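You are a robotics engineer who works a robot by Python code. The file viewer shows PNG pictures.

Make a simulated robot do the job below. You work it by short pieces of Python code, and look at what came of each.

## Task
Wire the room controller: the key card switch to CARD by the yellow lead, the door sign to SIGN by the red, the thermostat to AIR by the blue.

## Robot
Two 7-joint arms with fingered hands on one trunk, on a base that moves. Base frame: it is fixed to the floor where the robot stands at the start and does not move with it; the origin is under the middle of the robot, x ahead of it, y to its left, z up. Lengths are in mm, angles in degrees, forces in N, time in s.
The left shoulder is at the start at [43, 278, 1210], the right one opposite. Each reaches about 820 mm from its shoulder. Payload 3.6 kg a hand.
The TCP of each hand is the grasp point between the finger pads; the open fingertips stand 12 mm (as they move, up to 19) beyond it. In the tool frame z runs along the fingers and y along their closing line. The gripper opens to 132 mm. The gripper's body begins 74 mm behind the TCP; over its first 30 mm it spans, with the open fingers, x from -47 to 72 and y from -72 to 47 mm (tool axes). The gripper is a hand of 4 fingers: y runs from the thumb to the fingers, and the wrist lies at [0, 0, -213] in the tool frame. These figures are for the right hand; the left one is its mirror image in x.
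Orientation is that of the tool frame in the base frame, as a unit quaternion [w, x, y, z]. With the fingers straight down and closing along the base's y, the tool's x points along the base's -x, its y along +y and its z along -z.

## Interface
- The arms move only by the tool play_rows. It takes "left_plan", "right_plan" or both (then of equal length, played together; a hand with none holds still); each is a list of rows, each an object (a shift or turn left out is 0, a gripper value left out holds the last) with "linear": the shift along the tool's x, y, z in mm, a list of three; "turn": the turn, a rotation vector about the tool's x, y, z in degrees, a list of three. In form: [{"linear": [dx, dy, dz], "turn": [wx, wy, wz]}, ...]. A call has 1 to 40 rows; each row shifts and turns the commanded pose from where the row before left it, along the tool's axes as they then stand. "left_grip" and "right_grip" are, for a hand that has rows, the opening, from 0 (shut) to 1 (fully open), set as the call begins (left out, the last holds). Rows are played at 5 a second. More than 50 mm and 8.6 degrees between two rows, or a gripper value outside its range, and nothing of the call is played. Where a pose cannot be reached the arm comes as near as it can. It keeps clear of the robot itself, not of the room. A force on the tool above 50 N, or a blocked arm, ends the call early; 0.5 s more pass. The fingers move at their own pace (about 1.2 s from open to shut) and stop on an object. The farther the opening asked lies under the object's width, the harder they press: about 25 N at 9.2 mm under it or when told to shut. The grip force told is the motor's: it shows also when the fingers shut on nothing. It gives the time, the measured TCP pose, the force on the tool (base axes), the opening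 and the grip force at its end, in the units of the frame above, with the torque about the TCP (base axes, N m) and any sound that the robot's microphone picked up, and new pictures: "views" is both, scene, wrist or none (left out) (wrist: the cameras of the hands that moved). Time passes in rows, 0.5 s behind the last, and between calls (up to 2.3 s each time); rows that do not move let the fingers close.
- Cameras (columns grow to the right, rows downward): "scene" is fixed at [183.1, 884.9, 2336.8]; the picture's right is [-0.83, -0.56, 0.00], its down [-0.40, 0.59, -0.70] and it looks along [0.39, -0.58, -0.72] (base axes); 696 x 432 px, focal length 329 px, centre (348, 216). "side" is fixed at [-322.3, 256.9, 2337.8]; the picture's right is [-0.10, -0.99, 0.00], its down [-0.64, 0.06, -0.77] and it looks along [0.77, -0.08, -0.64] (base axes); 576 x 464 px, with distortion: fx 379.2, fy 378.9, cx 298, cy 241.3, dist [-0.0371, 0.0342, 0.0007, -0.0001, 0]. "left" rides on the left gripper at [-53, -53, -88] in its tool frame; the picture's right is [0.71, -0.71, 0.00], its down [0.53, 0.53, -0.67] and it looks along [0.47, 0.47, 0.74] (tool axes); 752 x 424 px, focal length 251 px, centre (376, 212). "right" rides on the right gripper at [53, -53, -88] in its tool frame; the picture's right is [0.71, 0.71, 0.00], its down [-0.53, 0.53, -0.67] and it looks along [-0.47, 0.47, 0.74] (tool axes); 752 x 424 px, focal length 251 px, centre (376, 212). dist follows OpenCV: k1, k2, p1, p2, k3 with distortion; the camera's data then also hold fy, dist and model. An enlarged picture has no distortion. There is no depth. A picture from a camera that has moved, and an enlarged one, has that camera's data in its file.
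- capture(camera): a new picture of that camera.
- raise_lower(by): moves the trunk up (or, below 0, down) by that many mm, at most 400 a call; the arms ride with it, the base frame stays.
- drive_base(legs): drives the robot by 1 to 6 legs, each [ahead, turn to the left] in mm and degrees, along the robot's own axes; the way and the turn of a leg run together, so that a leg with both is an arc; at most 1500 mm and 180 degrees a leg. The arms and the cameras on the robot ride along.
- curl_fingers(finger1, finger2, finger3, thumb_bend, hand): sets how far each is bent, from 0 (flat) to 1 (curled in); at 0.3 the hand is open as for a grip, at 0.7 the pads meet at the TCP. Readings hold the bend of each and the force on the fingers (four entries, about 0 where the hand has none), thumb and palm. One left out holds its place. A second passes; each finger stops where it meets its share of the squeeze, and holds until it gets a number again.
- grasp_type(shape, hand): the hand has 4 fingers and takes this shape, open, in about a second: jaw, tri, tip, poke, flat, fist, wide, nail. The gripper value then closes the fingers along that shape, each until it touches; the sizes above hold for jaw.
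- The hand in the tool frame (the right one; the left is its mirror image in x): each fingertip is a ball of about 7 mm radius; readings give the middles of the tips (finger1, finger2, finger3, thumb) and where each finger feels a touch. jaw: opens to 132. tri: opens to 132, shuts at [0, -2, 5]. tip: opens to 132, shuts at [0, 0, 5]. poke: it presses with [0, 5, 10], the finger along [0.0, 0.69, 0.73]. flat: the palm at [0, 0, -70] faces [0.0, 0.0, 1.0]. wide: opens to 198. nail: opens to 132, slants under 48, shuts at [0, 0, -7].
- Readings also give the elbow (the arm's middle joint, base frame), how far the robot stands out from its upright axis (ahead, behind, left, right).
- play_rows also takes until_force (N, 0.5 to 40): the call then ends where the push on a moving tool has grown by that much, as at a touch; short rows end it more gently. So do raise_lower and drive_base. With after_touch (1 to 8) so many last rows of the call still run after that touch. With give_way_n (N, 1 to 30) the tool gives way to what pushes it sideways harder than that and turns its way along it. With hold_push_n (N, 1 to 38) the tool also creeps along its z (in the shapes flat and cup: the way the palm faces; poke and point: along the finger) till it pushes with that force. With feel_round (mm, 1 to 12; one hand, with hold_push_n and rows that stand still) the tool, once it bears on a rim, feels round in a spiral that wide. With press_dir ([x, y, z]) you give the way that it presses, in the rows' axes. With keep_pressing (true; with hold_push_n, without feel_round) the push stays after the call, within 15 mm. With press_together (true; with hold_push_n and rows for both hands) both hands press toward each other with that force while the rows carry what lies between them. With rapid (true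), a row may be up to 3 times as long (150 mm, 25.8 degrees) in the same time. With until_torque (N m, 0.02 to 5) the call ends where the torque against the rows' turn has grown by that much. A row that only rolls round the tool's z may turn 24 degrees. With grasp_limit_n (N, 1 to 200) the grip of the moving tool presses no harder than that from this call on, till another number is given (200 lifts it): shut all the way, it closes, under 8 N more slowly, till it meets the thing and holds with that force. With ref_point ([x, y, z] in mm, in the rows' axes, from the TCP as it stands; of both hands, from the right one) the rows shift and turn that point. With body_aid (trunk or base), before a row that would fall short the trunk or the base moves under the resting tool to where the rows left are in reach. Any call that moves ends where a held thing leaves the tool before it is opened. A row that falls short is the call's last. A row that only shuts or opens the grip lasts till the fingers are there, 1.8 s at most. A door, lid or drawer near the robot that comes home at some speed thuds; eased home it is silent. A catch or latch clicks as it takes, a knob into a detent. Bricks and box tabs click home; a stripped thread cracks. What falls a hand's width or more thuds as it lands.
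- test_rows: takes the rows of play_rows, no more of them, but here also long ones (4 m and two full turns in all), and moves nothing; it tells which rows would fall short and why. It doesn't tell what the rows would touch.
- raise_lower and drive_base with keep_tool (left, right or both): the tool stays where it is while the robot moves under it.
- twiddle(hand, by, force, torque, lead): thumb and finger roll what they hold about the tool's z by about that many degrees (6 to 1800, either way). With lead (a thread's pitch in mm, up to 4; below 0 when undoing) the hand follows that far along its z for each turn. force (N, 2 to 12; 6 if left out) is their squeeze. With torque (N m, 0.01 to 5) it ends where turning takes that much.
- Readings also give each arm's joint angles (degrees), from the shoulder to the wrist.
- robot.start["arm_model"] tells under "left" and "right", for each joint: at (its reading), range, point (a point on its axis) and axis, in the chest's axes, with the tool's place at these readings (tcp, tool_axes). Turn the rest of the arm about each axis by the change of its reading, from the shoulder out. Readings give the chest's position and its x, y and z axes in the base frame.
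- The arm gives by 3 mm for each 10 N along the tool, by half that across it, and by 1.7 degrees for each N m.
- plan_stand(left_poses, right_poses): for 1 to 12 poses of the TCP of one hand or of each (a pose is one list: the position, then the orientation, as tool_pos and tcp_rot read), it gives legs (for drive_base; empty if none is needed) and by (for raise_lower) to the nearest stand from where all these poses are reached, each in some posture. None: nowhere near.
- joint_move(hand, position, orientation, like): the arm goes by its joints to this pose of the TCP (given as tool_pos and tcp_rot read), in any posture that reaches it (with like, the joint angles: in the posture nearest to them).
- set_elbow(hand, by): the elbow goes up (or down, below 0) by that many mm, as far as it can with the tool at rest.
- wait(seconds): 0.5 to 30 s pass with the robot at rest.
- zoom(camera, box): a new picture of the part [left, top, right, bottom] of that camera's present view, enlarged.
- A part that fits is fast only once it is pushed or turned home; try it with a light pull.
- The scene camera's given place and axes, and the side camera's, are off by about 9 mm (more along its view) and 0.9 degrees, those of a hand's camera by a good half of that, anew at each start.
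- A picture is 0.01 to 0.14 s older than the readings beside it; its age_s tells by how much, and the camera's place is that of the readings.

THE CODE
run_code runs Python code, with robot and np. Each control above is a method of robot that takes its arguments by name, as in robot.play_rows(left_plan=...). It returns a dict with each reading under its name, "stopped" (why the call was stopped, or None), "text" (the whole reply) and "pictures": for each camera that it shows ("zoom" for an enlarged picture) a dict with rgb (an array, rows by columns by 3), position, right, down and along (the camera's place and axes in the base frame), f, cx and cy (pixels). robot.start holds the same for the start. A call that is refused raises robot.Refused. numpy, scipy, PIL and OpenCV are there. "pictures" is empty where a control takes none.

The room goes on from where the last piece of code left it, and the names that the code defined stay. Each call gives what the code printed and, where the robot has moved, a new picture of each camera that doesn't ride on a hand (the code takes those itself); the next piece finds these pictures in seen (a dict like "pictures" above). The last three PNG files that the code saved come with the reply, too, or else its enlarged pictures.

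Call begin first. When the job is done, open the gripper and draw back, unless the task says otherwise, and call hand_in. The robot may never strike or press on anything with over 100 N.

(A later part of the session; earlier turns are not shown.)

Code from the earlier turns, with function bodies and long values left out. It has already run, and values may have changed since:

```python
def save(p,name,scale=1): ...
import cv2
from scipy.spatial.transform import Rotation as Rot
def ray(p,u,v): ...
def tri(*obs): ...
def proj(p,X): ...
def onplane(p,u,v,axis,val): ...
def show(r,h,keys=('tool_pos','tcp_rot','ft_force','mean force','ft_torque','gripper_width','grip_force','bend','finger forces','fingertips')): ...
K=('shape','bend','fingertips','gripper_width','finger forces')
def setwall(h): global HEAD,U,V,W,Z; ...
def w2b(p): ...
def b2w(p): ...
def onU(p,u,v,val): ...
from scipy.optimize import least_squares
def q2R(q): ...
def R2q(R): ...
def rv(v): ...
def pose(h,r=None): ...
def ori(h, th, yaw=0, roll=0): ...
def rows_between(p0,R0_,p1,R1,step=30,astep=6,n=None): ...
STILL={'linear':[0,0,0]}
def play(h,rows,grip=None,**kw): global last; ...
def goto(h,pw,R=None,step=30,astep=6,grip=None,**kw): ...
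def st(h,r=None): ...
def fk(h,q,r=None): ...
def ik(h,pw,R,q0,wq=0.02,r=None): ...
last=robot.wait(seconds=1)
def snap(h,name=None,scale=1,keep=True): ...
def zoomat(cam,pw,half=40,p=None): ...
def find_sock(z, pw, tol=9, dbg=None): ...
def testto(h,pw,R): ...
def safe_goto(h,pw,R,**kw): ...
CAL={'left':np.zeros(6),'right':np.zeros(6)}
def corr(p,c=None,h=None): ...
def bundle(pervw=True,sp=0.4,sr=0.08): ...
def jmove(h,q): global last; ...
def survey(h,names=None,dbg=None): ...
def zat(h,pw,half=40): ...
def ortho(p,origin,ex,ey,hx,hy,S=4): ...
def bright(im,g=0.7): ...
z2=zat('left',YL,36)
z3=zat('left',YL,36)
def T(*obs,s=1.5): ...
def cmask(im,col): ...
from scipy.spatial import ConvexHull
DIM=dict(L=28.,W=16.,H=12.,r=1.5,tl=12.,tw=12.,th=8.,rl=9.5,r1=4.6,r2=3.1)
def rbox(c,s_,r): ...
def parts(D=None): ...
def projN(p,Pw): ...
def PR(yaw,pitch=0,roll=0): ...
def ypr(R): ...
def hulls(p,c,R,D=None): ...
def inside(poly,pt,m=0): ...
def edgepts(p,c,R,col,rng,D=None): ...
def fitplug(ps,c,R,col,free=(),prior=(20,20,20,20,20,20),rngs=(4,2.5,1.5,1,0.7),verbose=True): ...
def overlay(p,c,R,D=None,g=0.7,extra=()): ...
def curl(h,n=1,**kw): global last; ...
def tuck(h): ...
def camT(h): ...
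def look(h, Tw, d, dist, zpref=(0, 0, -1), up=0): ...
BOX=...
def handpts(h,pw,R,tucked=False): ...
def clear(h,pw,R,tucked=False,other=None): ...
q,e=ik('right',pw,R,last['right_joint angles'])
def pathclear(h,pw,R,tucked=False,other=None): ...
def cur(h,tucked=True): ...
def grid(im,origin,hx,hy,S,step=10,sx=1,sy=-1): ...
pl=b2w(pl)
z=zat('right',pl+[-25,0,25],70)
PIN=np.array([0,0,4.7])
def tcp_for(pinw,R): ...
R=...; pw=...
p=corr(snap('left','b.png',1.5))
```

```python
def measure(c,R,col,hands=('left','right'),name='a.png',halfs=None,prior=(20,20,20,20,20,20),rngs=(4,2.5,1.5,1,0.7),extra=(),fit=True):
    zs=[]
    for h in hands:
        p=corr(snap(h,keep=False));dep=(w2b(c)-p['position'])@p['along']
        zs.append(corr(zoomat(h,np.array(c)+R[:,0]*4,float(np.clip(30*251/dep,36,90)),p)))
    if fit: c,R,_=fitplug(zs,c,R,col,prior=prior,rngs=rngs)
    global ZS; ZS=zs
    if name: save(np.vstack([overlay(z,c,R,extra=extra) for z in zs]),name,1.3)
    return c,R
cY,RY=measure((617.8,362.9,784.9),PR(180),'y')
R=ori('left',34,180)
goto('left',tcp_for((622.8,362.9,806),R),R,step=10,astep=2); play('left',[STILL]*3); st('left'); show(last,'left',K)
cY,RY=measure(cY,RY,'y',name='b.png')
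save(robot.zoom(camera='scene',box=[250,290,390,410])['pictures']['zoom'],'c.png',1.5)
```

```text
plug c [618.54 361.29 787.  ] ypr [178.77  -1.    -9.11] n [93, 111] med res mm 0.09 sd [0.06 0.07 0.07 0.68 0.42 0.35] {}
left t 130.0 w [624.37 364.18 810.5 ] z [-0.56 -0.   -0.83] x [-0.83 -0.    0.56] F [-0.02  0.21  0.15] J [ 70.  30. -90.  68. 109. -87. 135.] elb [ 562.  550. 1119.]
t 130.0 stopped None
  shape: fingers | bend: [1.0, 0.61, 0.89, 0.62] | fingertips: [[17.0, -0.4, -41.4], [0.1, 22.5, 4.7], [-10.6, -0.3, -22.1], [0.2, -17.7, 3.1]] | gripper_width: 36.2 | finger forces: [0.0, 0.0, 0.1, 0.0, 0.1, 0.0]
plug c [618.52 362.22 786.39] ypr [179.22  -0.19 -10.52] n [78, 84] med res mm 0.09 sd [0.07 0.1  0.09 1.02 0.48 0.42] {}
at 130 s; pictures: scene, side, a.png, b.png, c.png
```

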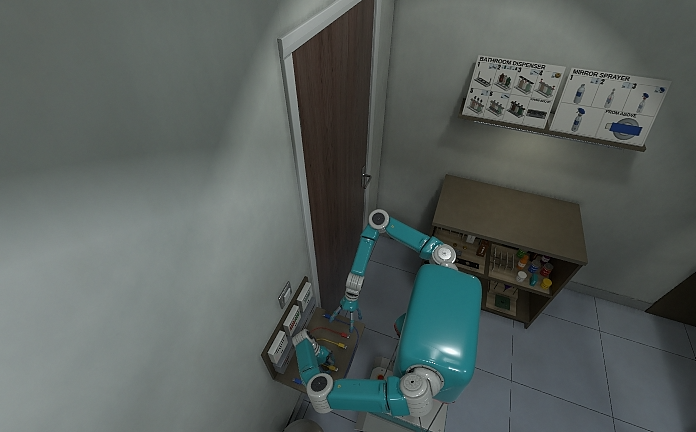

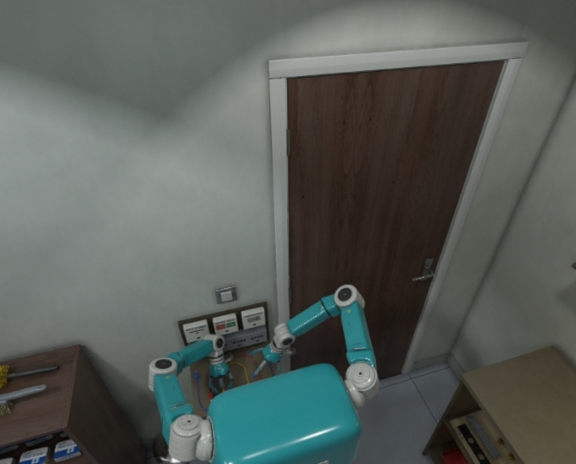

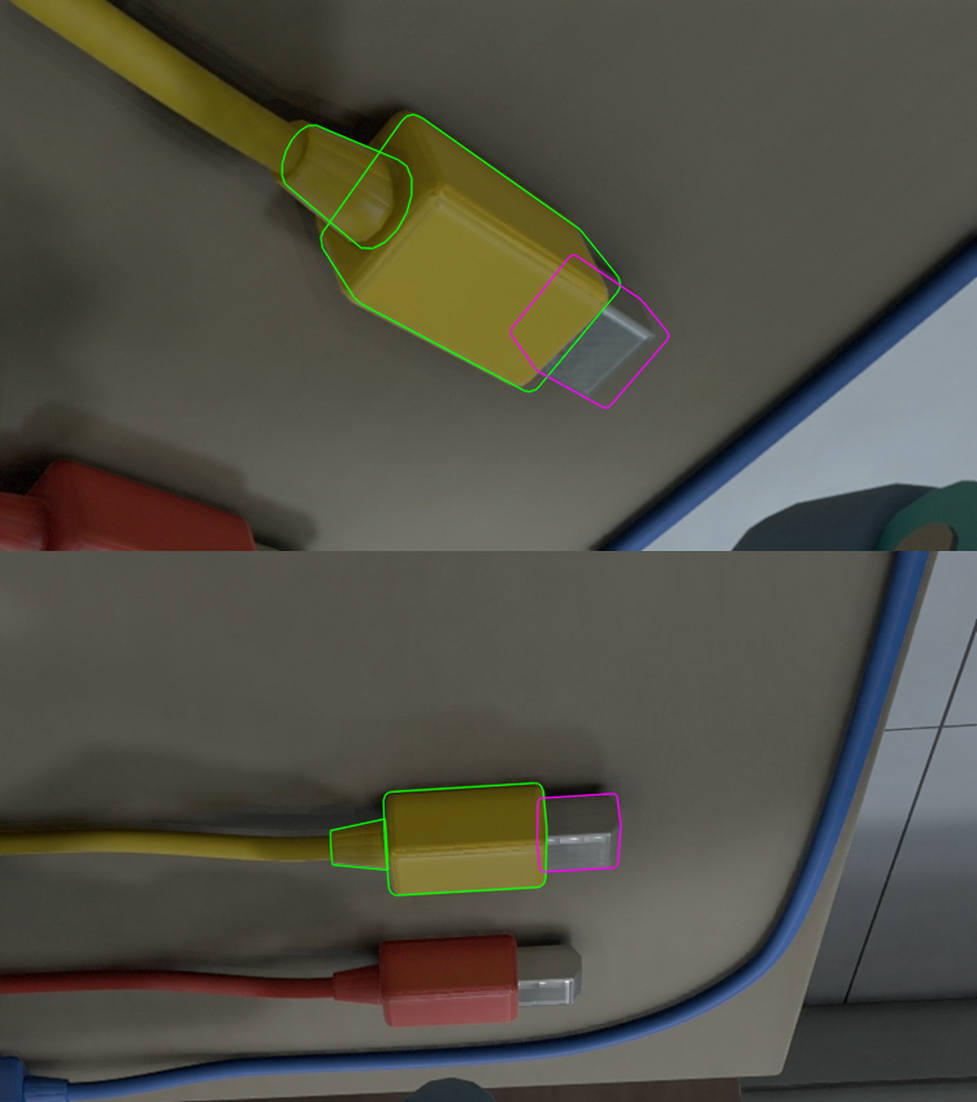

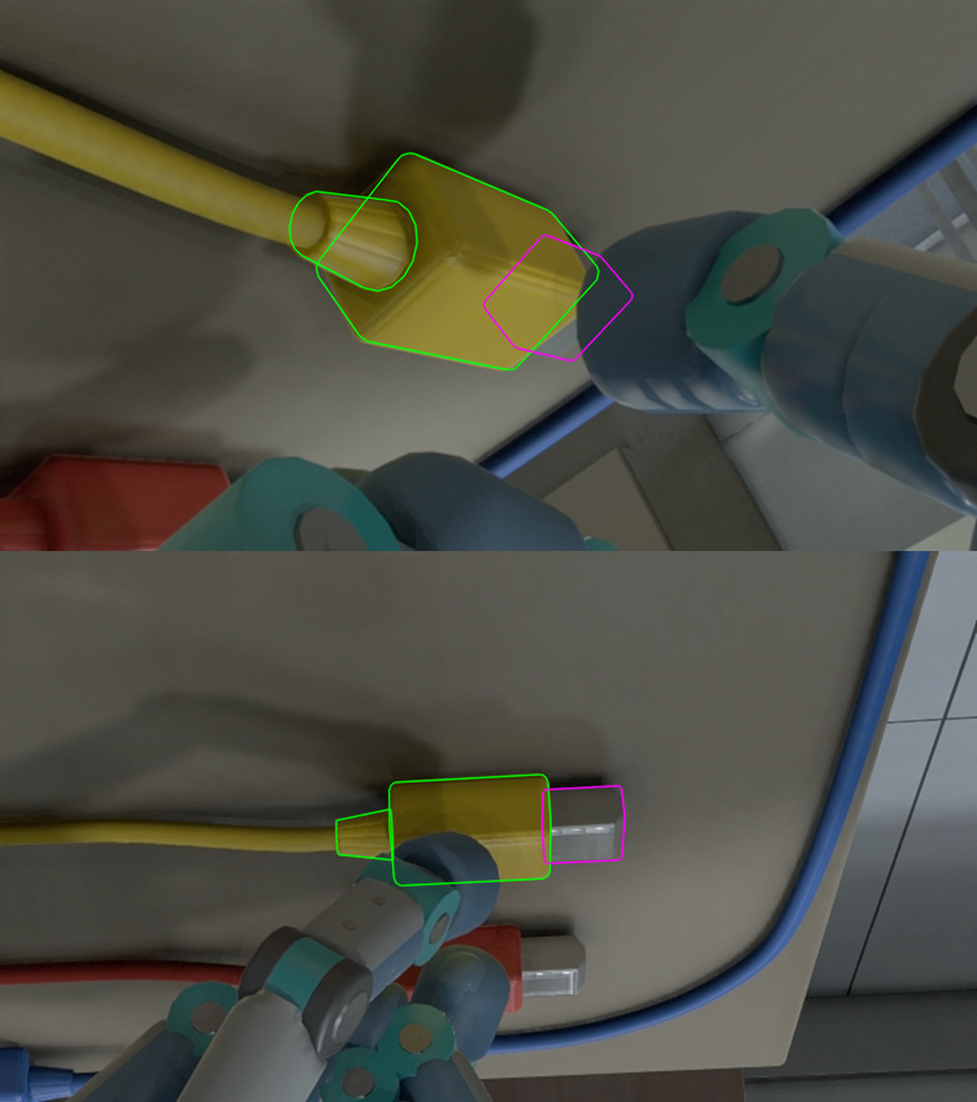

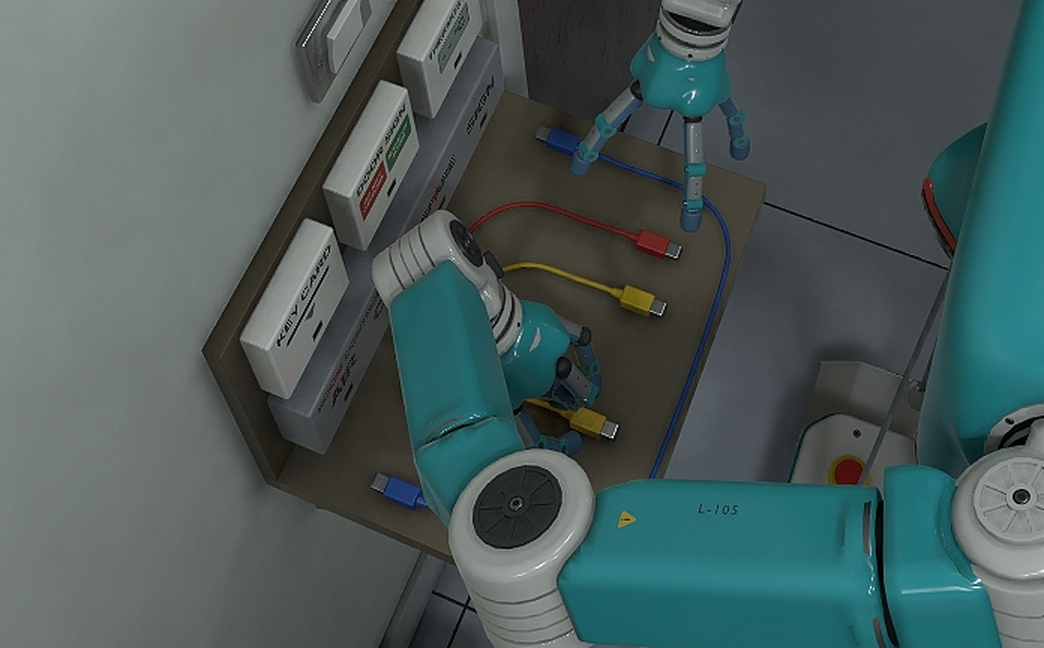

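```python
def shifted(p,d):
    q=dict(p);q['position']=p['position']+W@d;return q
def fitplug(ps,c,R,col,free=(),prior=(20,20,20,20,20,20),rngs=(4,2.5,1.5,1,0.7),verbose=True,sc=0.8):
    c0=np.array(c,float);R0_=R.copy();nf=len(free);x=np.zeros(6+nf+3*len(ps));D0=dict(DIM)
    scs=np.repeat(np.broadcast_to(sc,(len(ps),)),3)
    for p in ps:
        if '_m'+col not in p: p['_m'+col]=cv2.GaussianBlur(cmask(p['rgb'],col),(0,0),1.2)
    def un(x):
        D=dict(D0)
        for i,k in enumerate(free): D[k]+=x[6+i]
        return c0+x[:3],R0_@rv(x[3:6]),D,[shifted(p,d) for p,d in zip(ps,x[6+nf:].reshape(-1,3))]
    for rng in rngs:
        c,R,D,qs=un(x);E=[edgepts(p,c,R,col,rng,D) for p in qs];fs=max(1,1.5*rng)
        def f(x):
            c,R,D,qs=un(x);pp=parts(D);res=[]
            for p,(e,ppm) in zip(qs,E):
                for k in ('body','rel'):
                    ee=[a for a in e if a[0]==k]
                    if not ee: continue
                    uv=projN(p,pp[k]@R.T+c);X=np.array([a[1] for a in ee])
                    poly=uv[ConvexHull(uv).vertices];t=np.roll(poly,-1,0)-poly;t/=np.linalg.norm(t,axis=1)[:,None]+1e-9;n=np.c_[t[:,1],-t[:,0]]
                    res+=list(((X@n.T)-(poly*n).sum(1)).max(1)/ppm/0.25*(1 if k=='body' else 0.6))
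            res=np.array(res);res=np.sign(res)*fs*np.sqrt(np.log1p((res/fs)**2))
            return np.r_[res,x[:6]/np.array(prior),x[6:6+nf]/3,x[6+nf:]/scs]
        s_=least_squares(f,x);x=s_.x
    c,R,D,qs=un(x);sd=np.sqrt(np.diag(np.linalg.inv(s_.jac.T@s_.jac+1e-6*np.eye(len(x)))))
    global QS;QS=qs
    if verbose: print('plug c',c,'ypr',ypr(R),'n',[len(e[0]) for e in E],'res',round(np.median(np.abs(s_.fun))*.25,2),'sd',sd[:6],'camshift',x[6+nf:],{k:round(D[k],2) for k in free})
    return c,R,D
def measure(c,R,col,hands=('left','right'),name='a.png',prior=(20,20,20,20,20,20),rngs=(4,2.5,1.5,1,0.7),extra=(),fit=True,sc=0.8):
    zs=[]
    for h in hands:
        p=corr(snap(h,keep=False));dep=(w2b(c)-p['position'])@p['along']
        zs.append(corr(zoomat(h,np.array(c)+R[:,0]*4,float(np.clip(30*251/dep,36,90)),p)))
    global ZS; ZS=zs
    if fit: c,R,_=fitplug(zs,c,R,col,prior=prior,rngs=rngs,sc=sc); zs=QS
    if name: save(np.vstack([overlay(z,c,R,extra=extra) for z in zs]),name,1.3)
    return c,R
c,R,D=fitplug([z2,z3]+ZS,(618,362.5,785.5),PR(180),'y',free=('L','W','H','r1','r2','rl'),prior=(9,9,9,1,1,9))
save(np.vstack([np.hstack([overlay(z,c,R,D) for z in QS[:2]]),np.hstack([overlay(z,c,R,D) for z in QS[2:]])]),'a.png')
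```

```text
plug c [618.04 362.97 785.99] ypr [179.74   0.12  -0.56] n [86, 115, 79, 87] res 0.03 sd [0.42 0.5  0.63 0.41 0.2  0.15] camshift [-0.25 -0.29 -0.66  0.31  0.45  0.26  0.33  0.05  0.28 -0.39 -0.21  0.12] {'L': np.float64(28.16), 'W': np.float64(16.01), 'H': np.float64(13.72), 'r1': np.float64(4.5), 'r2': np.float64(3.07), 'rl': np.float64(9.79)}
at 130 s; pictures: a.png
```

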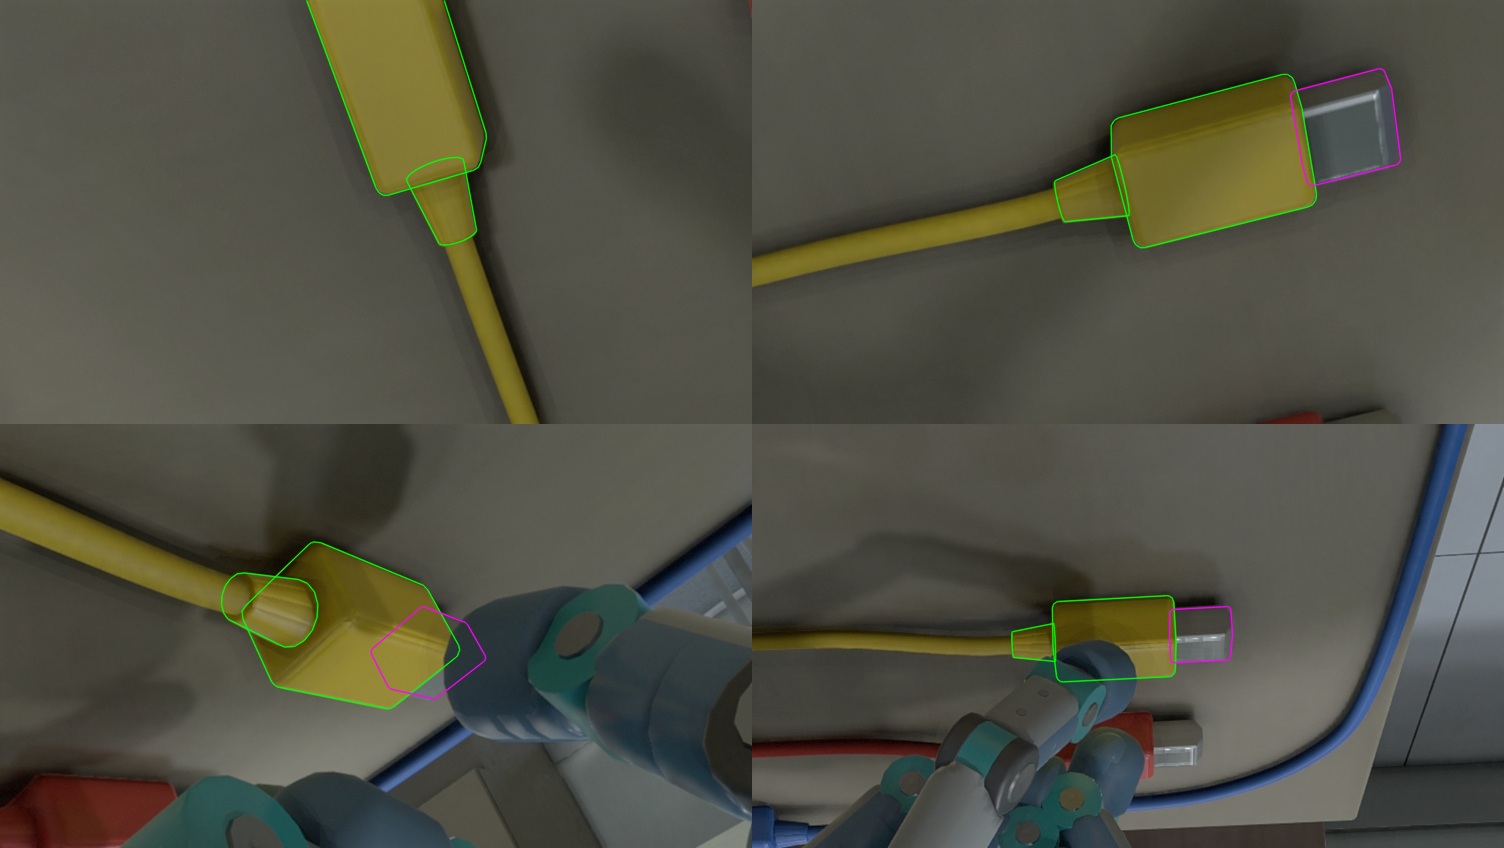

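```python
DIM.update(D); cY,RY=c,PR(179.8)
def pinw(h):
    p,R=pose(h);return b2w(p+R@PIN)
def shift(h,dw,n=None,step=5,still=0,**kw):
    p,R=pose(h);d=w2b(dw);n=n or max(1,int(np.ceil(np.linalg.norm(d)/step)))
    return play(h,[{'linear':[float(x) for x in R.T@d/n]}]*n+[STILL]*still,**kw)
print(pinw('left'))
shift('left',np.array([623,363.0,795])-pinw('left'),still=2); print(pinw('left')); st('left')
shift('left',(0,0,-12),step=1,until_force=2.5); print(pinw('left')); show(last,'left'); print(last['text'][-900:])
measure(cY,RY,'y',fit=False)
```

```text
[621.75 364.18 806.6 ]
[623.02 362.47 796.6 ]
left t 131.1 w [625.64 362.48 800.5 ] z [-0.56 -0.   -0.83] x [-0.83 -0.    0.56] F [ 0.    0.54 -0.38] J [ 69.  29. -90.  65. 108. -87. 134.] elb [ 561.  542. 1113.]
STOPPED stopped in row 9 (left hand): the force on the tool changed by as much as was asked; the commanded pose now lies on the row's line, as far along as the tool got
[622.74 362.15 789.1 ]
t 133.4 stopped stopped in row 9 (left hand): the force on the tool changed by as much as was asked; the commanded pose now lies on the row's line, as far along as the tool got
  tool_pos: [535.9, 484.8, 793.0] | tcp_rot: [-0.291, -0.101, 0.951, -0.029] | ft_force: [-0.6, 2.4, 2.7] | ft_torque: [0.05, 0.04, -0.01] | gripper_width: 36.2 | grip_force: 1.3 | bend: [1.0, 0.61, 0.89, 0.62] | finger forces: [0.1, 2.9, 0.0, 0.1, 0.1, 0.0] | fingertips: [[17.0, -0.4, -41.4], [0.1, 22.5, 4.7], [-10.6, -0.3, -22.1], [0.2, -17.7, 3.1]]
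]
right_ft_force: [0.7, -0.4, 0.5]
right_ft_torque: [0.0, 0.02, 0.0]
right_gripper_width: 131.4
right_grip_force: 0.0
right_shape: jaw
right_bend: [0.3, 0.3, 0.3, 0.3]
right_finger forces: [0.0, 0.1, 0.1, 0.1, 0.0, 0.1]
right_fingertips: [[71.8, -0.2, 4.9], [0.4, 73.3, 4.7], [-73.1, -0.4, 4.6], [-0.2, -73.4, 6.3]]
right_joint angles: [92.8, 39.3, -103.7, 111.5, 81.8, -36.1, -33.9]
right_elbow: [608.6, -34.8, 1250.1]
left joints allow a turn about the tool's z of: [300.0, -40.0]
trunk travel left (down, up): [-477.0, 199.0]
robot x, y, heading: [193.3, 239.3, 13.2]
stands out: [574.0, 257.0, 416.0, 430.0]
chest position: [195.6, 236.5, 1199.8]
chest axes: [[0.9729, 0.2307, -0.0152], [-0.2307, 0.973, 0.0], [0.0148, 0.0035, 0.9999]]
stopped in row 9 (left hand): the force on the tool changed by as much as was asked; the commanded pose now lies on the row's line, as far along as the tool got
at 133 s; pictures: scene, side, a.png
```

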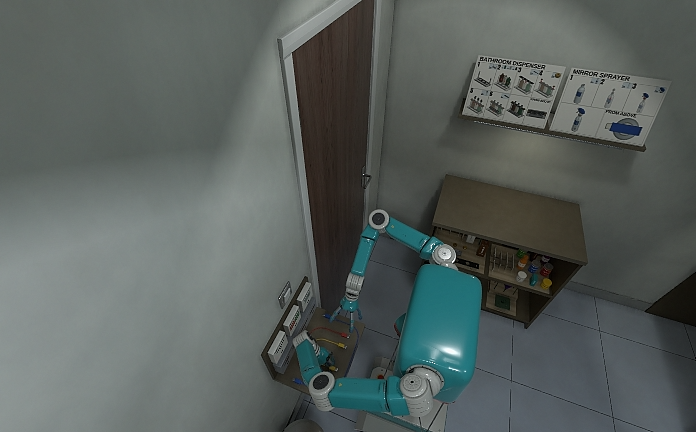

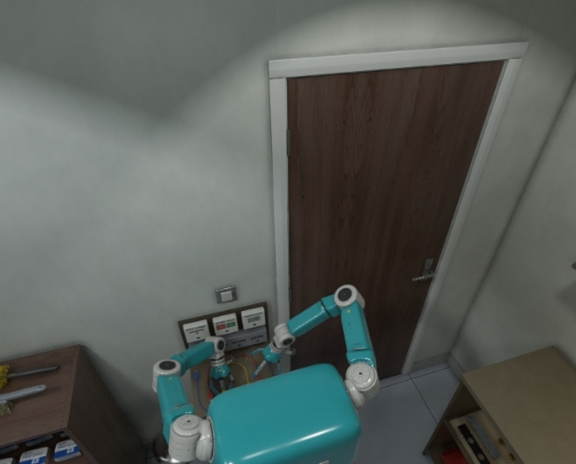

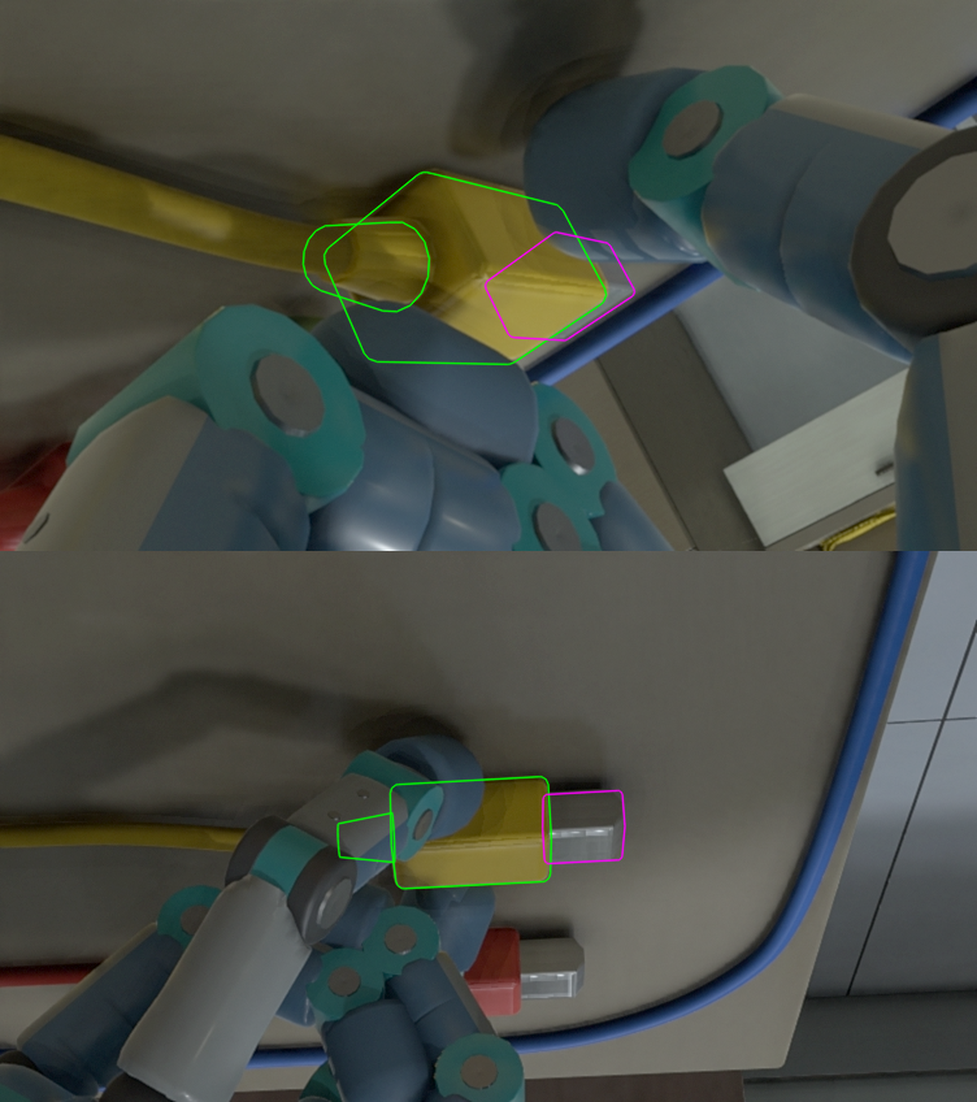

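```python
shift('left',(0,0,0.6),still=1); st('left')
curl('left',1,finger2=0.8,thumb_bend=0.8); show(last,'left')
last=robot.wait(seconds=1); show(last,'left'); print([k for k in last if k.startswith('left')]); print(last['text'][:900])
c,R=measure(cY,RY,'y',rngs=(2,1.5,1,0.7),prior=(3,3,3,5,5,5))
```

```text
left t 134.3 w [625.38 361.72 792.5 ] z [-0.56  0.   -0.83] x [-0.83 -0.    0.56] F [-0.2   0.96 -1.  ] J [ 68.  28. -90.  64. 108. -86. 133.] elb [ 560.  538. 1106.]
t 135.3 stopped None
  tool_pos: [538.0, 484.1, 793.5] | tcp_rot: [-0.291, -0.101, 0.951, -0.029] | ft_force: [-0.3, -1.4, 2.5] | mean force: [0.01, -0.63, 1.34] | ft_torque: [0.03, 0.04, -0.03] | gripper_width: 31.5 | grip_force: 14.9 | bend: [1.0, 0.61, 0.89, 0.76] | finger forces: [0.0, 16.1, 0.0, 0.1, 13.4, 0.1] | fingertips: [[17.0, -0.4, -41.4], [0.0, 20.5, 6.0], [-10.6, -0.3, -22.1], [0.2, -1.9, 1.9]]
t 136.3 stopped None
  tool_pos: [538.0, 484.1, 793.5] | tcp_rot: [-0.291, -0.101, 0.951, -0.029] | ft_force: [-0.3, -0.8, 2.6] | mean force: [0.07, -0.73, 2.7] | ft_torque: [0.07, 0.03, -0.01] | gripper_width: 31.4 | grip_force: 14.5 | bend: [1.0, 0.61, 0.89, 0.74] | finger forces: [0.0, 15.8, 0.0, 0.1, 13.0, 0.0] | fingertips: [[17.0, -0.4, -41.4], [0.0, 20.5, 6.0], [-10.6, -0.3, -22.1], [0.2, -1.9, 1.9]]
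['left_tool_pos', 'left_tcp_rot', 'left_ft_force', 'left_mean force', 'left_ft_torque', 'left_gripper_width', 'left_grip_force', 'left_shape', 'left_bend', 'left_finger forces', 'left_fingertips', 'left_touch', 'left_joint angles', 'left_elbow']
time_s: 136.3
left_tool_pos: [538.0, 484.1, 793.5]
left_tcp_rot: [-0.291, -0.101, 0.951, -0.029]
left_ft_force: [-0.3, -0.8, 2.6]
left_mean force: [0.07, -0.73, 2.7]
left_ft_torque: [0.07, 0.03, -0.01]
left_gripper_width: 31.4
left_grip_force: 14.5
left_shape: fingers
left_bend: [1.0, 0.61, 0.89, 0.74]
left_finger forces: [0.0, 15.8, 0.0, 0.1, 13.0, 0.0]
left_fingertips: [[17.0, -0.4, -41.4], [0.0, 20.5, 6.0], [-10.6, -0.3, -22.1], [0.2, -1.9, 1.9]]
left_touch: [-, [-1.2, 18.2, 7.1], -, [0.3, 1.7, 3.2]]
left_joint angles: [68.2, 27.8, -89.8, 63.6, 107.9, -86.6, 133.5]
left_elbow: [435.3, 643.4, 1105.9]
right_tool_pos: [574.7, 300.4, 908.8]
right_tcp_rot: [0.071, -0.417, 0.884, 0.199]
right_ft_force: [0.4, -0.2, -0.9]
right_mean force: [0.09, 0.1, 0.06]
right_ft_torque: [-0.03, -0.02, 0.02]
right_gripper_width: 131.4
right_grip_force: 0.1
right_shape: jaw
right_bend: [0.3, 0.3, 0.3, 0.3]

plug c [619.73 362.34 786.22] ypr [-178.49    0.55   -0.78] n [0, 17] res 0.04 sd [0.83 2.59 1.73 4.99 1.3  2.68] camshift [ 0.    0.   -0.   -0.13  0.01  0.01] {}
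at 136 s; pictures: scene, side, a.png
```

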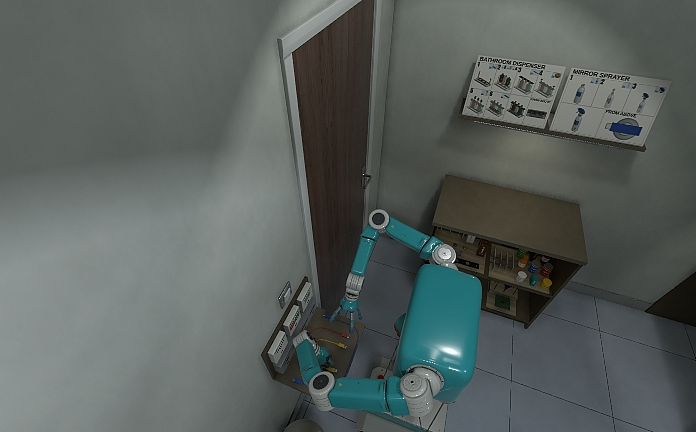

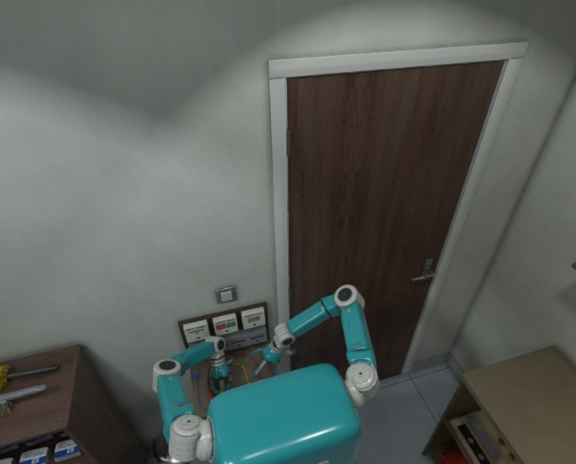

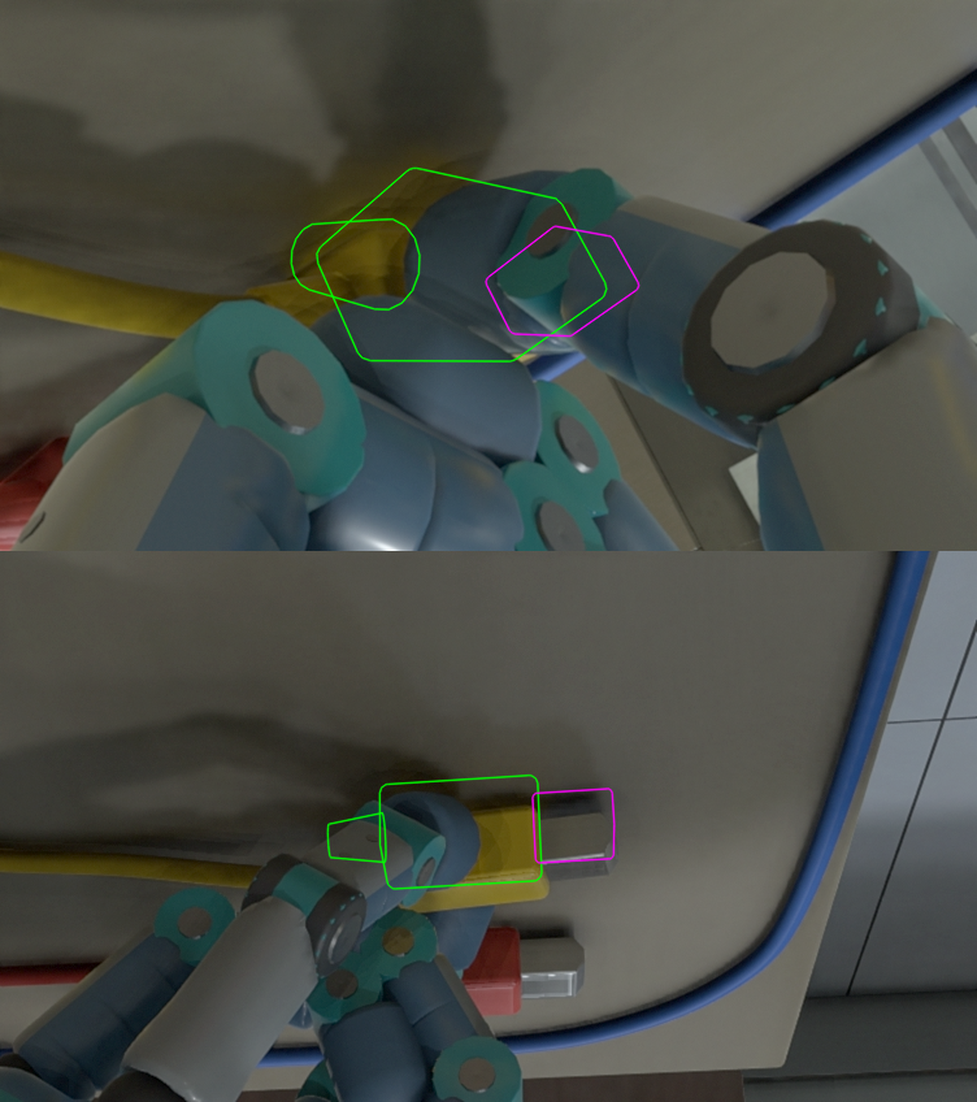

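```python
curl('left',2,finger2=0.57,thumb_bend=0.61); show(last,'left')
shift('left',(0,0,22),still=2); show(last,'left')
cY,RY=measure((618.5,369,786),PR(180),'y',prior=(9,9,1,3,3,20))
```

```text
t 138.7 stopped None
  tool_pos: [537.6, 484.0, 794.0] | tcp_rot: [-0.291, -0.103, 0.951, -0.032] | ft_force: [0.2, 0.3, 0.2] | mean force: [-0.02, 0.46, 1.27] | ft_torque: [0.0, -0.02, 0.02] | gripper_width: 28.9 | grip_force: 0.0 | bend: [1.0, 0.55, 0.89, 0.63] | finger forces: [0.0, 0.0, 0.0, 0.1, 0.0, 0.0] | fingertips: [[17.0, -0.4, -41.4], [-0.2, 30.5, 5.2], [-10.6, -0.3, -22.1], [0.1, -14.0, -2.5]]
t 140.6 stopped None
  tool_pos: [536.5, 484.4, 817.1] | tcp_rot: [-0.291, -0.103, 0.951, -0.032] | ft_force: [0.4, 0.2, -0.4] | mean force: [0.04, -0.2, -0.07] | ft_torque: [0.0, 0.01, -0.02] | gripper_width: 31.7 | grip_force: 0.0 | bend: [1.0, 0.56, 0.89, 0.62] | finger forces: [0.0, 0.1, 0.1, 0.0, 0.0, 0.0] | fingertips: [[17.0, -0.4, -41.4], [0.2, 29.4, 4.4], [-10.6, -0.3, -22.1], [-0.6, -14.7, -1.2]]
plug c [617.69 369.91 785.94] ypr [-178.76   -0.26   -0.02] n [83, 96] res 0.04 sd [0.59 0.69 0.53 0.59 0.32 0.4 ] camshift [ 1.02  0.12 -0.03 -1.02 -0.13  0.07] {}
at 141 s; pictures: scene, side, a.png
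```

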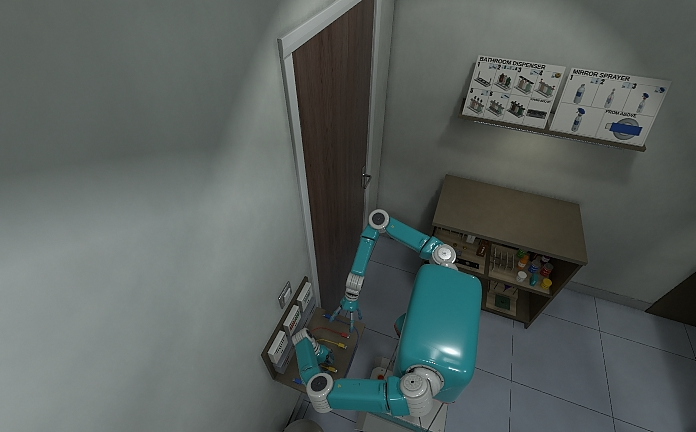

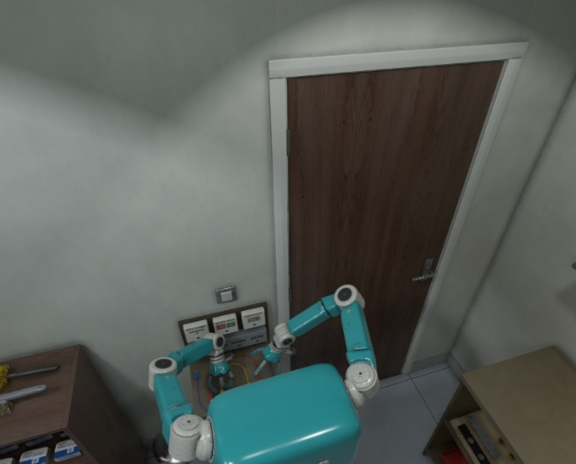

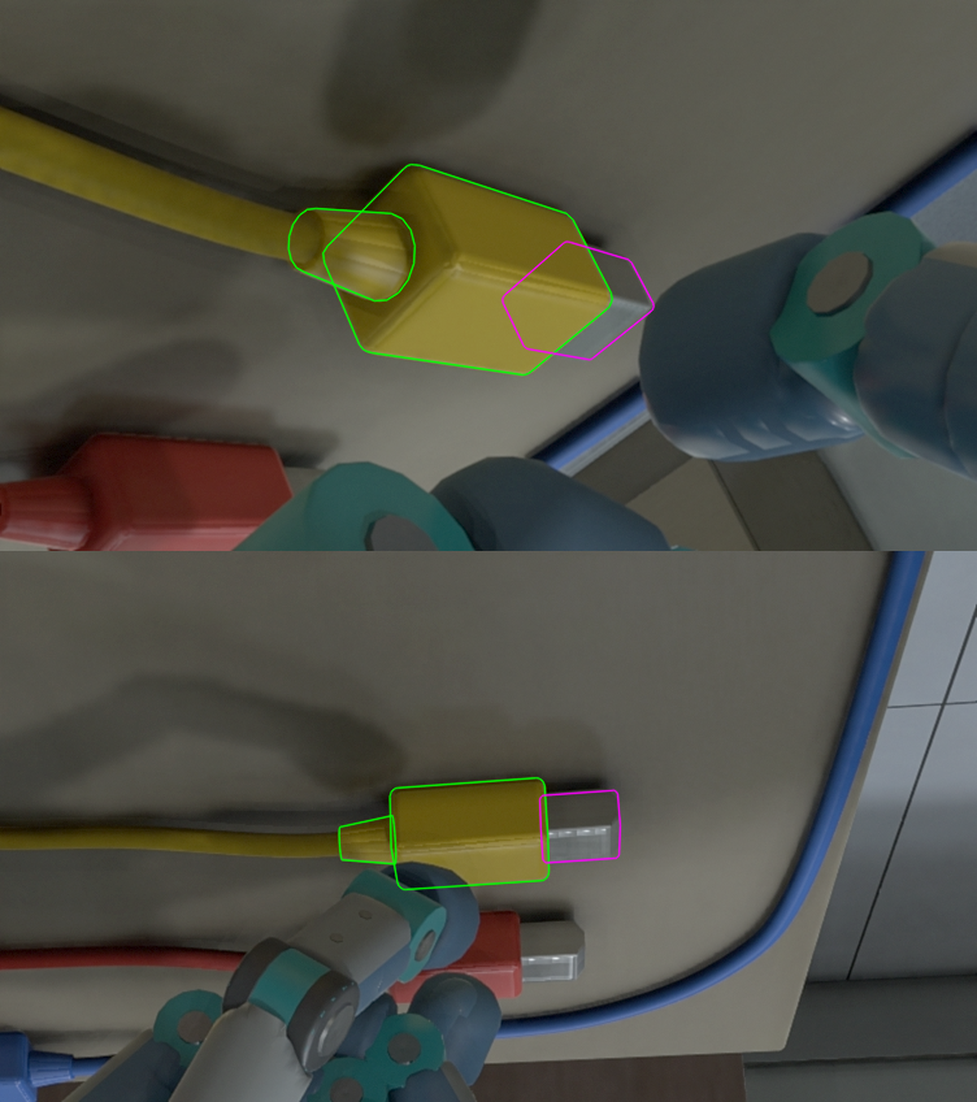

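```python
shift('left',(0,0,25),still=1)
def ft(h): 
    f=last[h+'_fingertips'];print('bend',last[h+'_bend'],'f2',f[1],'th',f[3],'F',last[h+'_finger forces'],last.get(h+'_touch'))
curl('left',2,finger2=0.3,thumb_bend=0.3);ft('left')
for b in (0.5,0.55,0.6,0.63,0.66,0.68,0.70,0.72,0.75,0.66,0.6,0.55,0.6):
    curl('left',1,finger2=b,thumb_bend=b);last=robot.wait(seconds=0.5);print(b,end=' ');ft('left')
```

```text
bend [1.0, 0.3, 0.89, 0.31] f2 [0.7, 72.1, 5.2] th [0.1, -73.6, 4.6] F [0.0, 0.0, 0.0, 0.1, 0.0, 0.0] None
0.5 bend [1.0, 0.49, 0.89, 0.4] f2 [-0.3, 41.1, 6.0] th [0.6, -38.6, 3.4] F [0.0, 0.1, 0.0, 0.0, 0.0, 0.1] None
0.55 bend [1.0, 0.55, 0.89, 0.56] f2 [-0.3, 32.5, 4.7] th [-0.3, -28.5, 2.4] F [0.0, 0.0, 0.0, 0.0, 0.0, 0.0] None
0.6 bend [1.0, 0.6, 0.89, 0.61] f2 [-0.8, 23.0, 4.8] th [0.2, -20.0, 2.8] F [0.0, 0.0, 0.1, 0.0, 0.0, 0.0] None
0.63 bend [1.0, 0.63, 0.89, 0.64] f2 [0.5, 17.8, 5.3] th [-0.1, -17.4, 3.9] F [0.0, 0.0, 0.0, 0.0, 0.0, 0.0] None
0.66 bend [1.0, 0.66, 0.89, 0.69] f2 [0.0, 13.8, 4.9] th [-0.3, -11.8, 3.4] F [0.0, 0.0, 0.1, 0.0, 0.0, 0.0] None
0.68 bend [1.0, 0.68, 0.89, 0.7] f2 [-0.2, 10.2, 5.3] th [-0.5, -7.6, 3.5] F [0.1, 0.1, 0.0, 0.0, 0.0, 0.1] None
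0.7 bend [1.0, 0.7, 0.89, 0.7] f2 [-0.2, 7.1, 6.3] th [-0.4, -5.8, 3.7] F [0.0, 0.0, 0.0, 0.0, 0.1, 0.1] None
0.72 bend [1.0, 0.7, 0.89, 0.73] f2 [0.0, 6.2, 3.8] th [-1.0, -4.3, 4.4] F [0.0, 0.0, 0.0, 0.0, 0.1, 0.0] None
0.75 bend [1.0, 0.71, 0.89, 0.72] f2 [0.1, 6.5, 4.4] th [-0.2, -2.2, 1.2] F [0.0, 0.1, 0.0, 0.0, 0.0, 0.0] None
0.66 bend [1.0, 0.66, 0.89, 0.69] f2 [-0.2, 13.9, 6.0] th [0.1, -10.1, 3.8] F [0.1, 0.0, 0.0, 0.0, 0.0, 0.1] None
0.6 bend [1.0, 0.6, 0.89, 0.61] f2 [-0.1, 21.9, 5.3] th [0.3, -18.5, 2.7] F [0.1, 0.0, 0.0, 0.0, 0.1, 0.0] None
0.55 bend [1.0, 0.55, 0.89, 0.56] f2 [-0.4, 31.7, 6.4] th [0.8, -27.4, 2.8] F [0.0, 0.2, 0.0, 0.0, 0.1, 0.1] None
0.6 bend [1.0, 0.6, 0.89, 0.61] f2 [0.3, 23.6, 5.5] th [0.1, -20.2, 2.6] F [0.0, 0.1, 0.0, 0.0, 0.1, 0.0] None
at 164 s; pictures: scene, side
```

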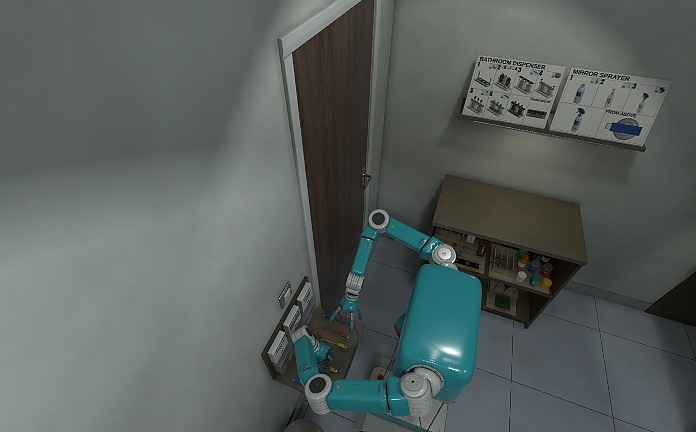

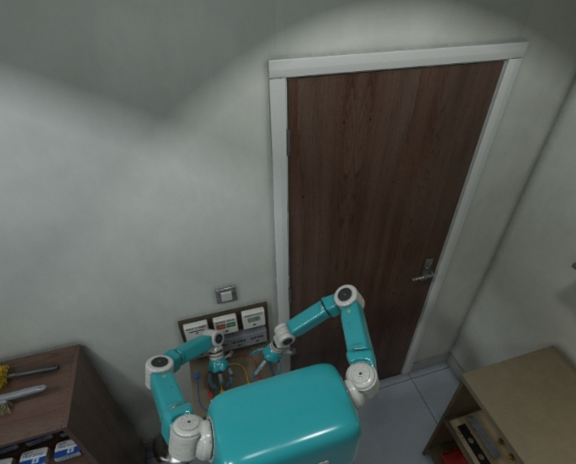

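```python
PIN=np.array([0,1.2,4.3])
def pinch_ori(h,th,yaw): return ori(h,th,yaw)@rv([-4,0,0])
def servo(h,pin,R,step=10,astep=2,n=2,tol=0.7):
    goto(h,tcp_for(pin,R),R,step=step,astep=astep); play(h,[STILL]*2)
    for i in range(n):
        e=np.array(pin)-pinw(h)
        if np.linalg.norm(e)<tol*2: break
        shift(h,e*0.7,still=2)
    print('pin',pinw(h),'want',np.array(pin))
curl('left',1,finger2=0.62,thumb_bend=0.62)
R=pinch_ori('left',34,181.2); tgt=cY-RY[:,0]*4.5
servo('left',[tgt[0],tgt[1],799],R); ft('left')
shift('left',(0,0,790.3-pinw('left')[2]),step=1.5,until_force=2.5); play('left',[STILL]*3); print(pinw('left')); show(last,'left')
c,R_=measure(cY,RY,'y',rngs=(2,1.5,1,0.7),prior=(3,3,1,1,1,1))
p,R=pose('left'); print('plug centre in tool',R.T@(w2b(c)-p))
```

```text
pin [622.09 369.91 799.21] want [622.19 370.01 799.  ]
bend [1.0, 0.62, 0.89, 0.63] f2 [0.4, 19.9, 5.7] th [-0.1, -18.0, 4.3] F [0.0, 0.0, 0.0, 0.0, 0.0, 0.0] None
[623.07 370.63 789.81]
t 170.1 stopped None
  tool_pos: [534.5, 491.7, 793.3] | tcp_rot: [-0.293, -0.098, 0.951, 0.0] | ft_force: [0.4, -0.1, 0.2] | mean force: [-0.1, 0.29, 0.44] | ft_torque: [0.04, 0.01, 0.0] | gripper_width: 29.0 | grip_force: 0.1 | bend: [1.0, 0.62, 0.89, 0.64] | finger forces: [0.0, 0.1, 0.0, 0.0, 0.1, 0.0] | fingertips: [[17.0, -0.4, -41.4], [0.3, 21.5, 5.3], [-10.6, -0.3, -22.1], [0.6, -11.3, -2.1]]
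plug c [618.31 369.39 786.4 ] ypr [-177.84   -0.52   -0.16] n [14, 67] res 0.08 sd [0.7  0.86 0.57 0.74 0.44 0.68] camshift [ 0.23  0.31 -0.36 -0.27 -0.28  0.07] {}
plug centre in tool [ 2.07 -0.34  9.7 ]
at 170 s; pictures: scene, side, a.png
```

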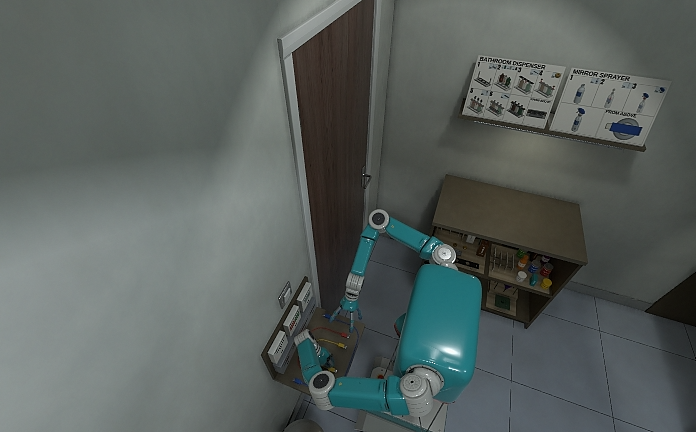

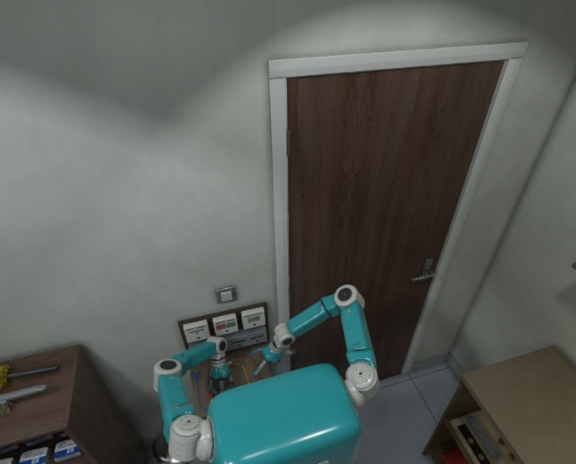

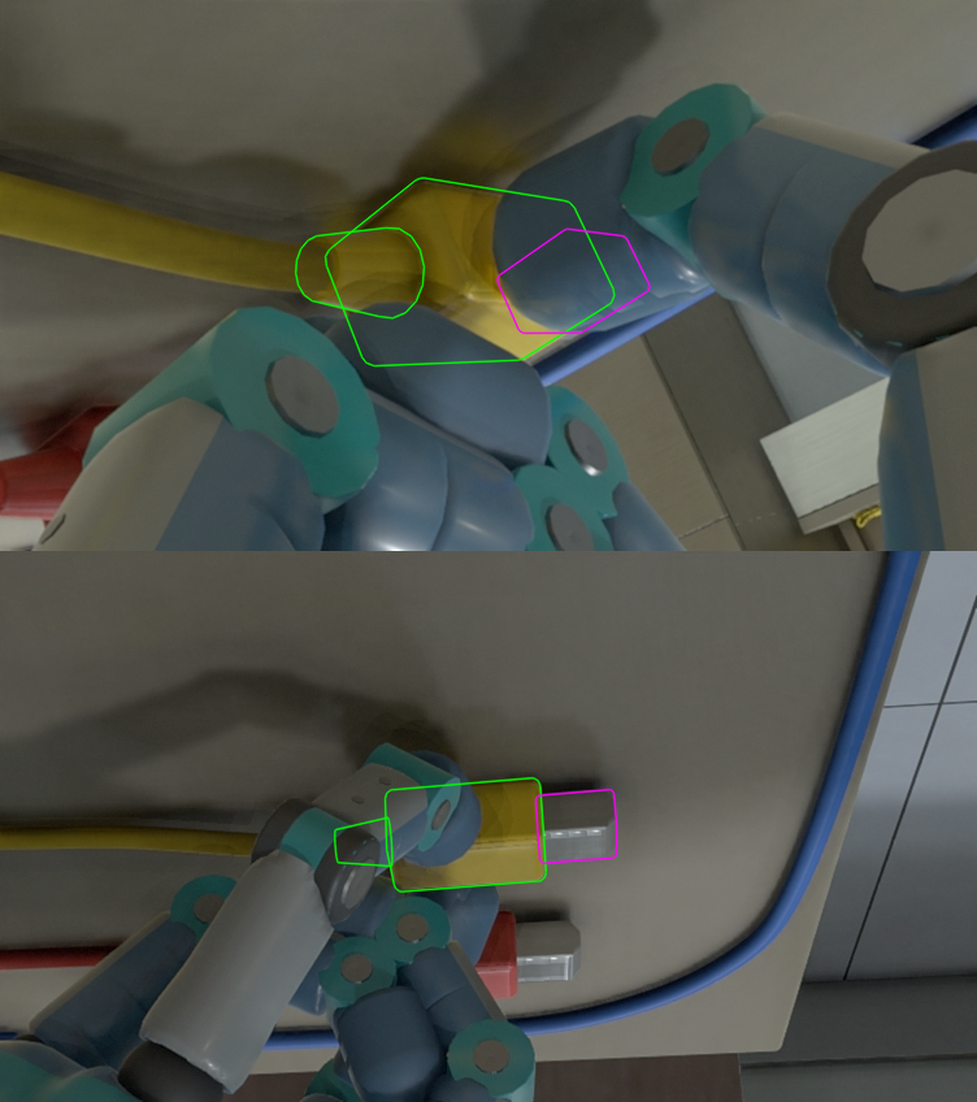

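```python
shift('left',(0,0,14),still=2); ft('left')
last=robot.wait(seconds=2); ft('left')
curl('left',1,finger2=0.62,thumb_bend=0.62); ft('left')
curl('left',1,finger2=0.62,thumb_bend=0.5); ft('left')
curl('left',1,finger2=0.62,thumb_bend=0.62); ft('left')
last=robot.wait(seconds=3); ft('left')
for dz in (-5,-3,-2,-1,-1,-1):
    shift('left',(0,0,dz),still=1); print(pinw('left'),last['left_ft_force'],end=' '); ft('left')
```

```text
bend [1.0, 0.62, 0.89, 0.63] f2 [0.0, 20.1, 4.0] th [-0.1, -12.7, -2.2] F [0.0, 0.1, 0.1, 0.1, 0.0, 0.0] None
bend [1.0, 0.62, 0.89, 0.63] f2 [0.0, 20.1, 4.0] th [-0.1, -17.8, 4.4] F [0.1, 0.1, 0.0, 0.0, 0.0, 0.0] None
bend [1.0, 0.62, 0.89, 0.63] f2 [0.0, 20.1, 4.0] th [-0.1, -17.8, 4.4] F [0.1, 0.0, 0.0, 0.0, 0.0, 0.1] None
bend [1.0, 0.62, 0.89, 0.5] f2 [0.0, 20.1, 4.0] th [0.1, -38.1, 5.2] F [0.0, 0.1, 0.0, 0.1, 0.0, 0.0] None
bend [1.0, 0.62, 0.89, 0.63] f2 [0.0, 20.1, 4.0] th [-0.1, -17.5, 4.1] F [0.0, 0.0, 0.0, 0.0, 0.1, 0.0] None
bend [1.0, 0.62, 0.89, 0.63] f2 [0.0, 20.1, 4.0] th [-0.3, -18.1, 4.6] F [0.0, 0.0, 0.1, 0.1, 0.0, 0.0] None
[621.93 369.63 796.71] [0.3, 0.8, -0.4] bend [1.0, 0.62, 0.89, 0.63] f2 [0.0, 20.1, 4.0] th [-0.3, -18.1, 4.6] F [0.0, 0.0, 0.0, 0.0, 0.0, 0.1] None
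[622.05 368.28 794.71] [-0.1, 0.0, 0.1] bend [1.0, 0.62, 0.89, 0.63] f2 [0.0, 20.1, 4.0] th [-0.3, -18.1, 4.6] F [0.0, 0.0, 0.0, 0.0, 0.0, 0.0] None
[621.95 369.22 793.51] [0.9, 0.2, 0.4] bend [1.0, 0.62, 0.89, 0.63] f2 [0.0, 20.1, 4.0] th [-0.3, -18.1, 4.6] F [0.1, 0.0, 0.1, 0.1, 0.0, 0.2] None
[622.66 369.68 791.61] [0.7, 0.1, 0.6] bend [1.0, 0.62, 0.89, 0.63] f2 [0.0, 20.1, 4.0] th [-0.3, -18.1, 4.6] F [0.0, 0.0, 0.1, 0.0, 0.0, 0.0] None
[621.07 369.41 791.11] [-1.0, 0.3, 0.6] bend [1.0, 0.62, 0.89, 0.63] f2 [0.0, 20.1, 4.0] th [-0.3, -18.1, 4.6] F [0.1, 0.1, 0.0, 0.0, 0.0, 0.0] None
[620.8  369.57 789.11] [0.5, 0.3, -0.4] bend [1.0, 0.62, 0.89, 0.63] f2 [0.0, 20.1, 4.0] th [-0.3, -18.1, 4.6] F [0.0, 0.0, 0.1, 0.1, 0.0, 0.0] None
at 183 s; pictures: scene, side
```

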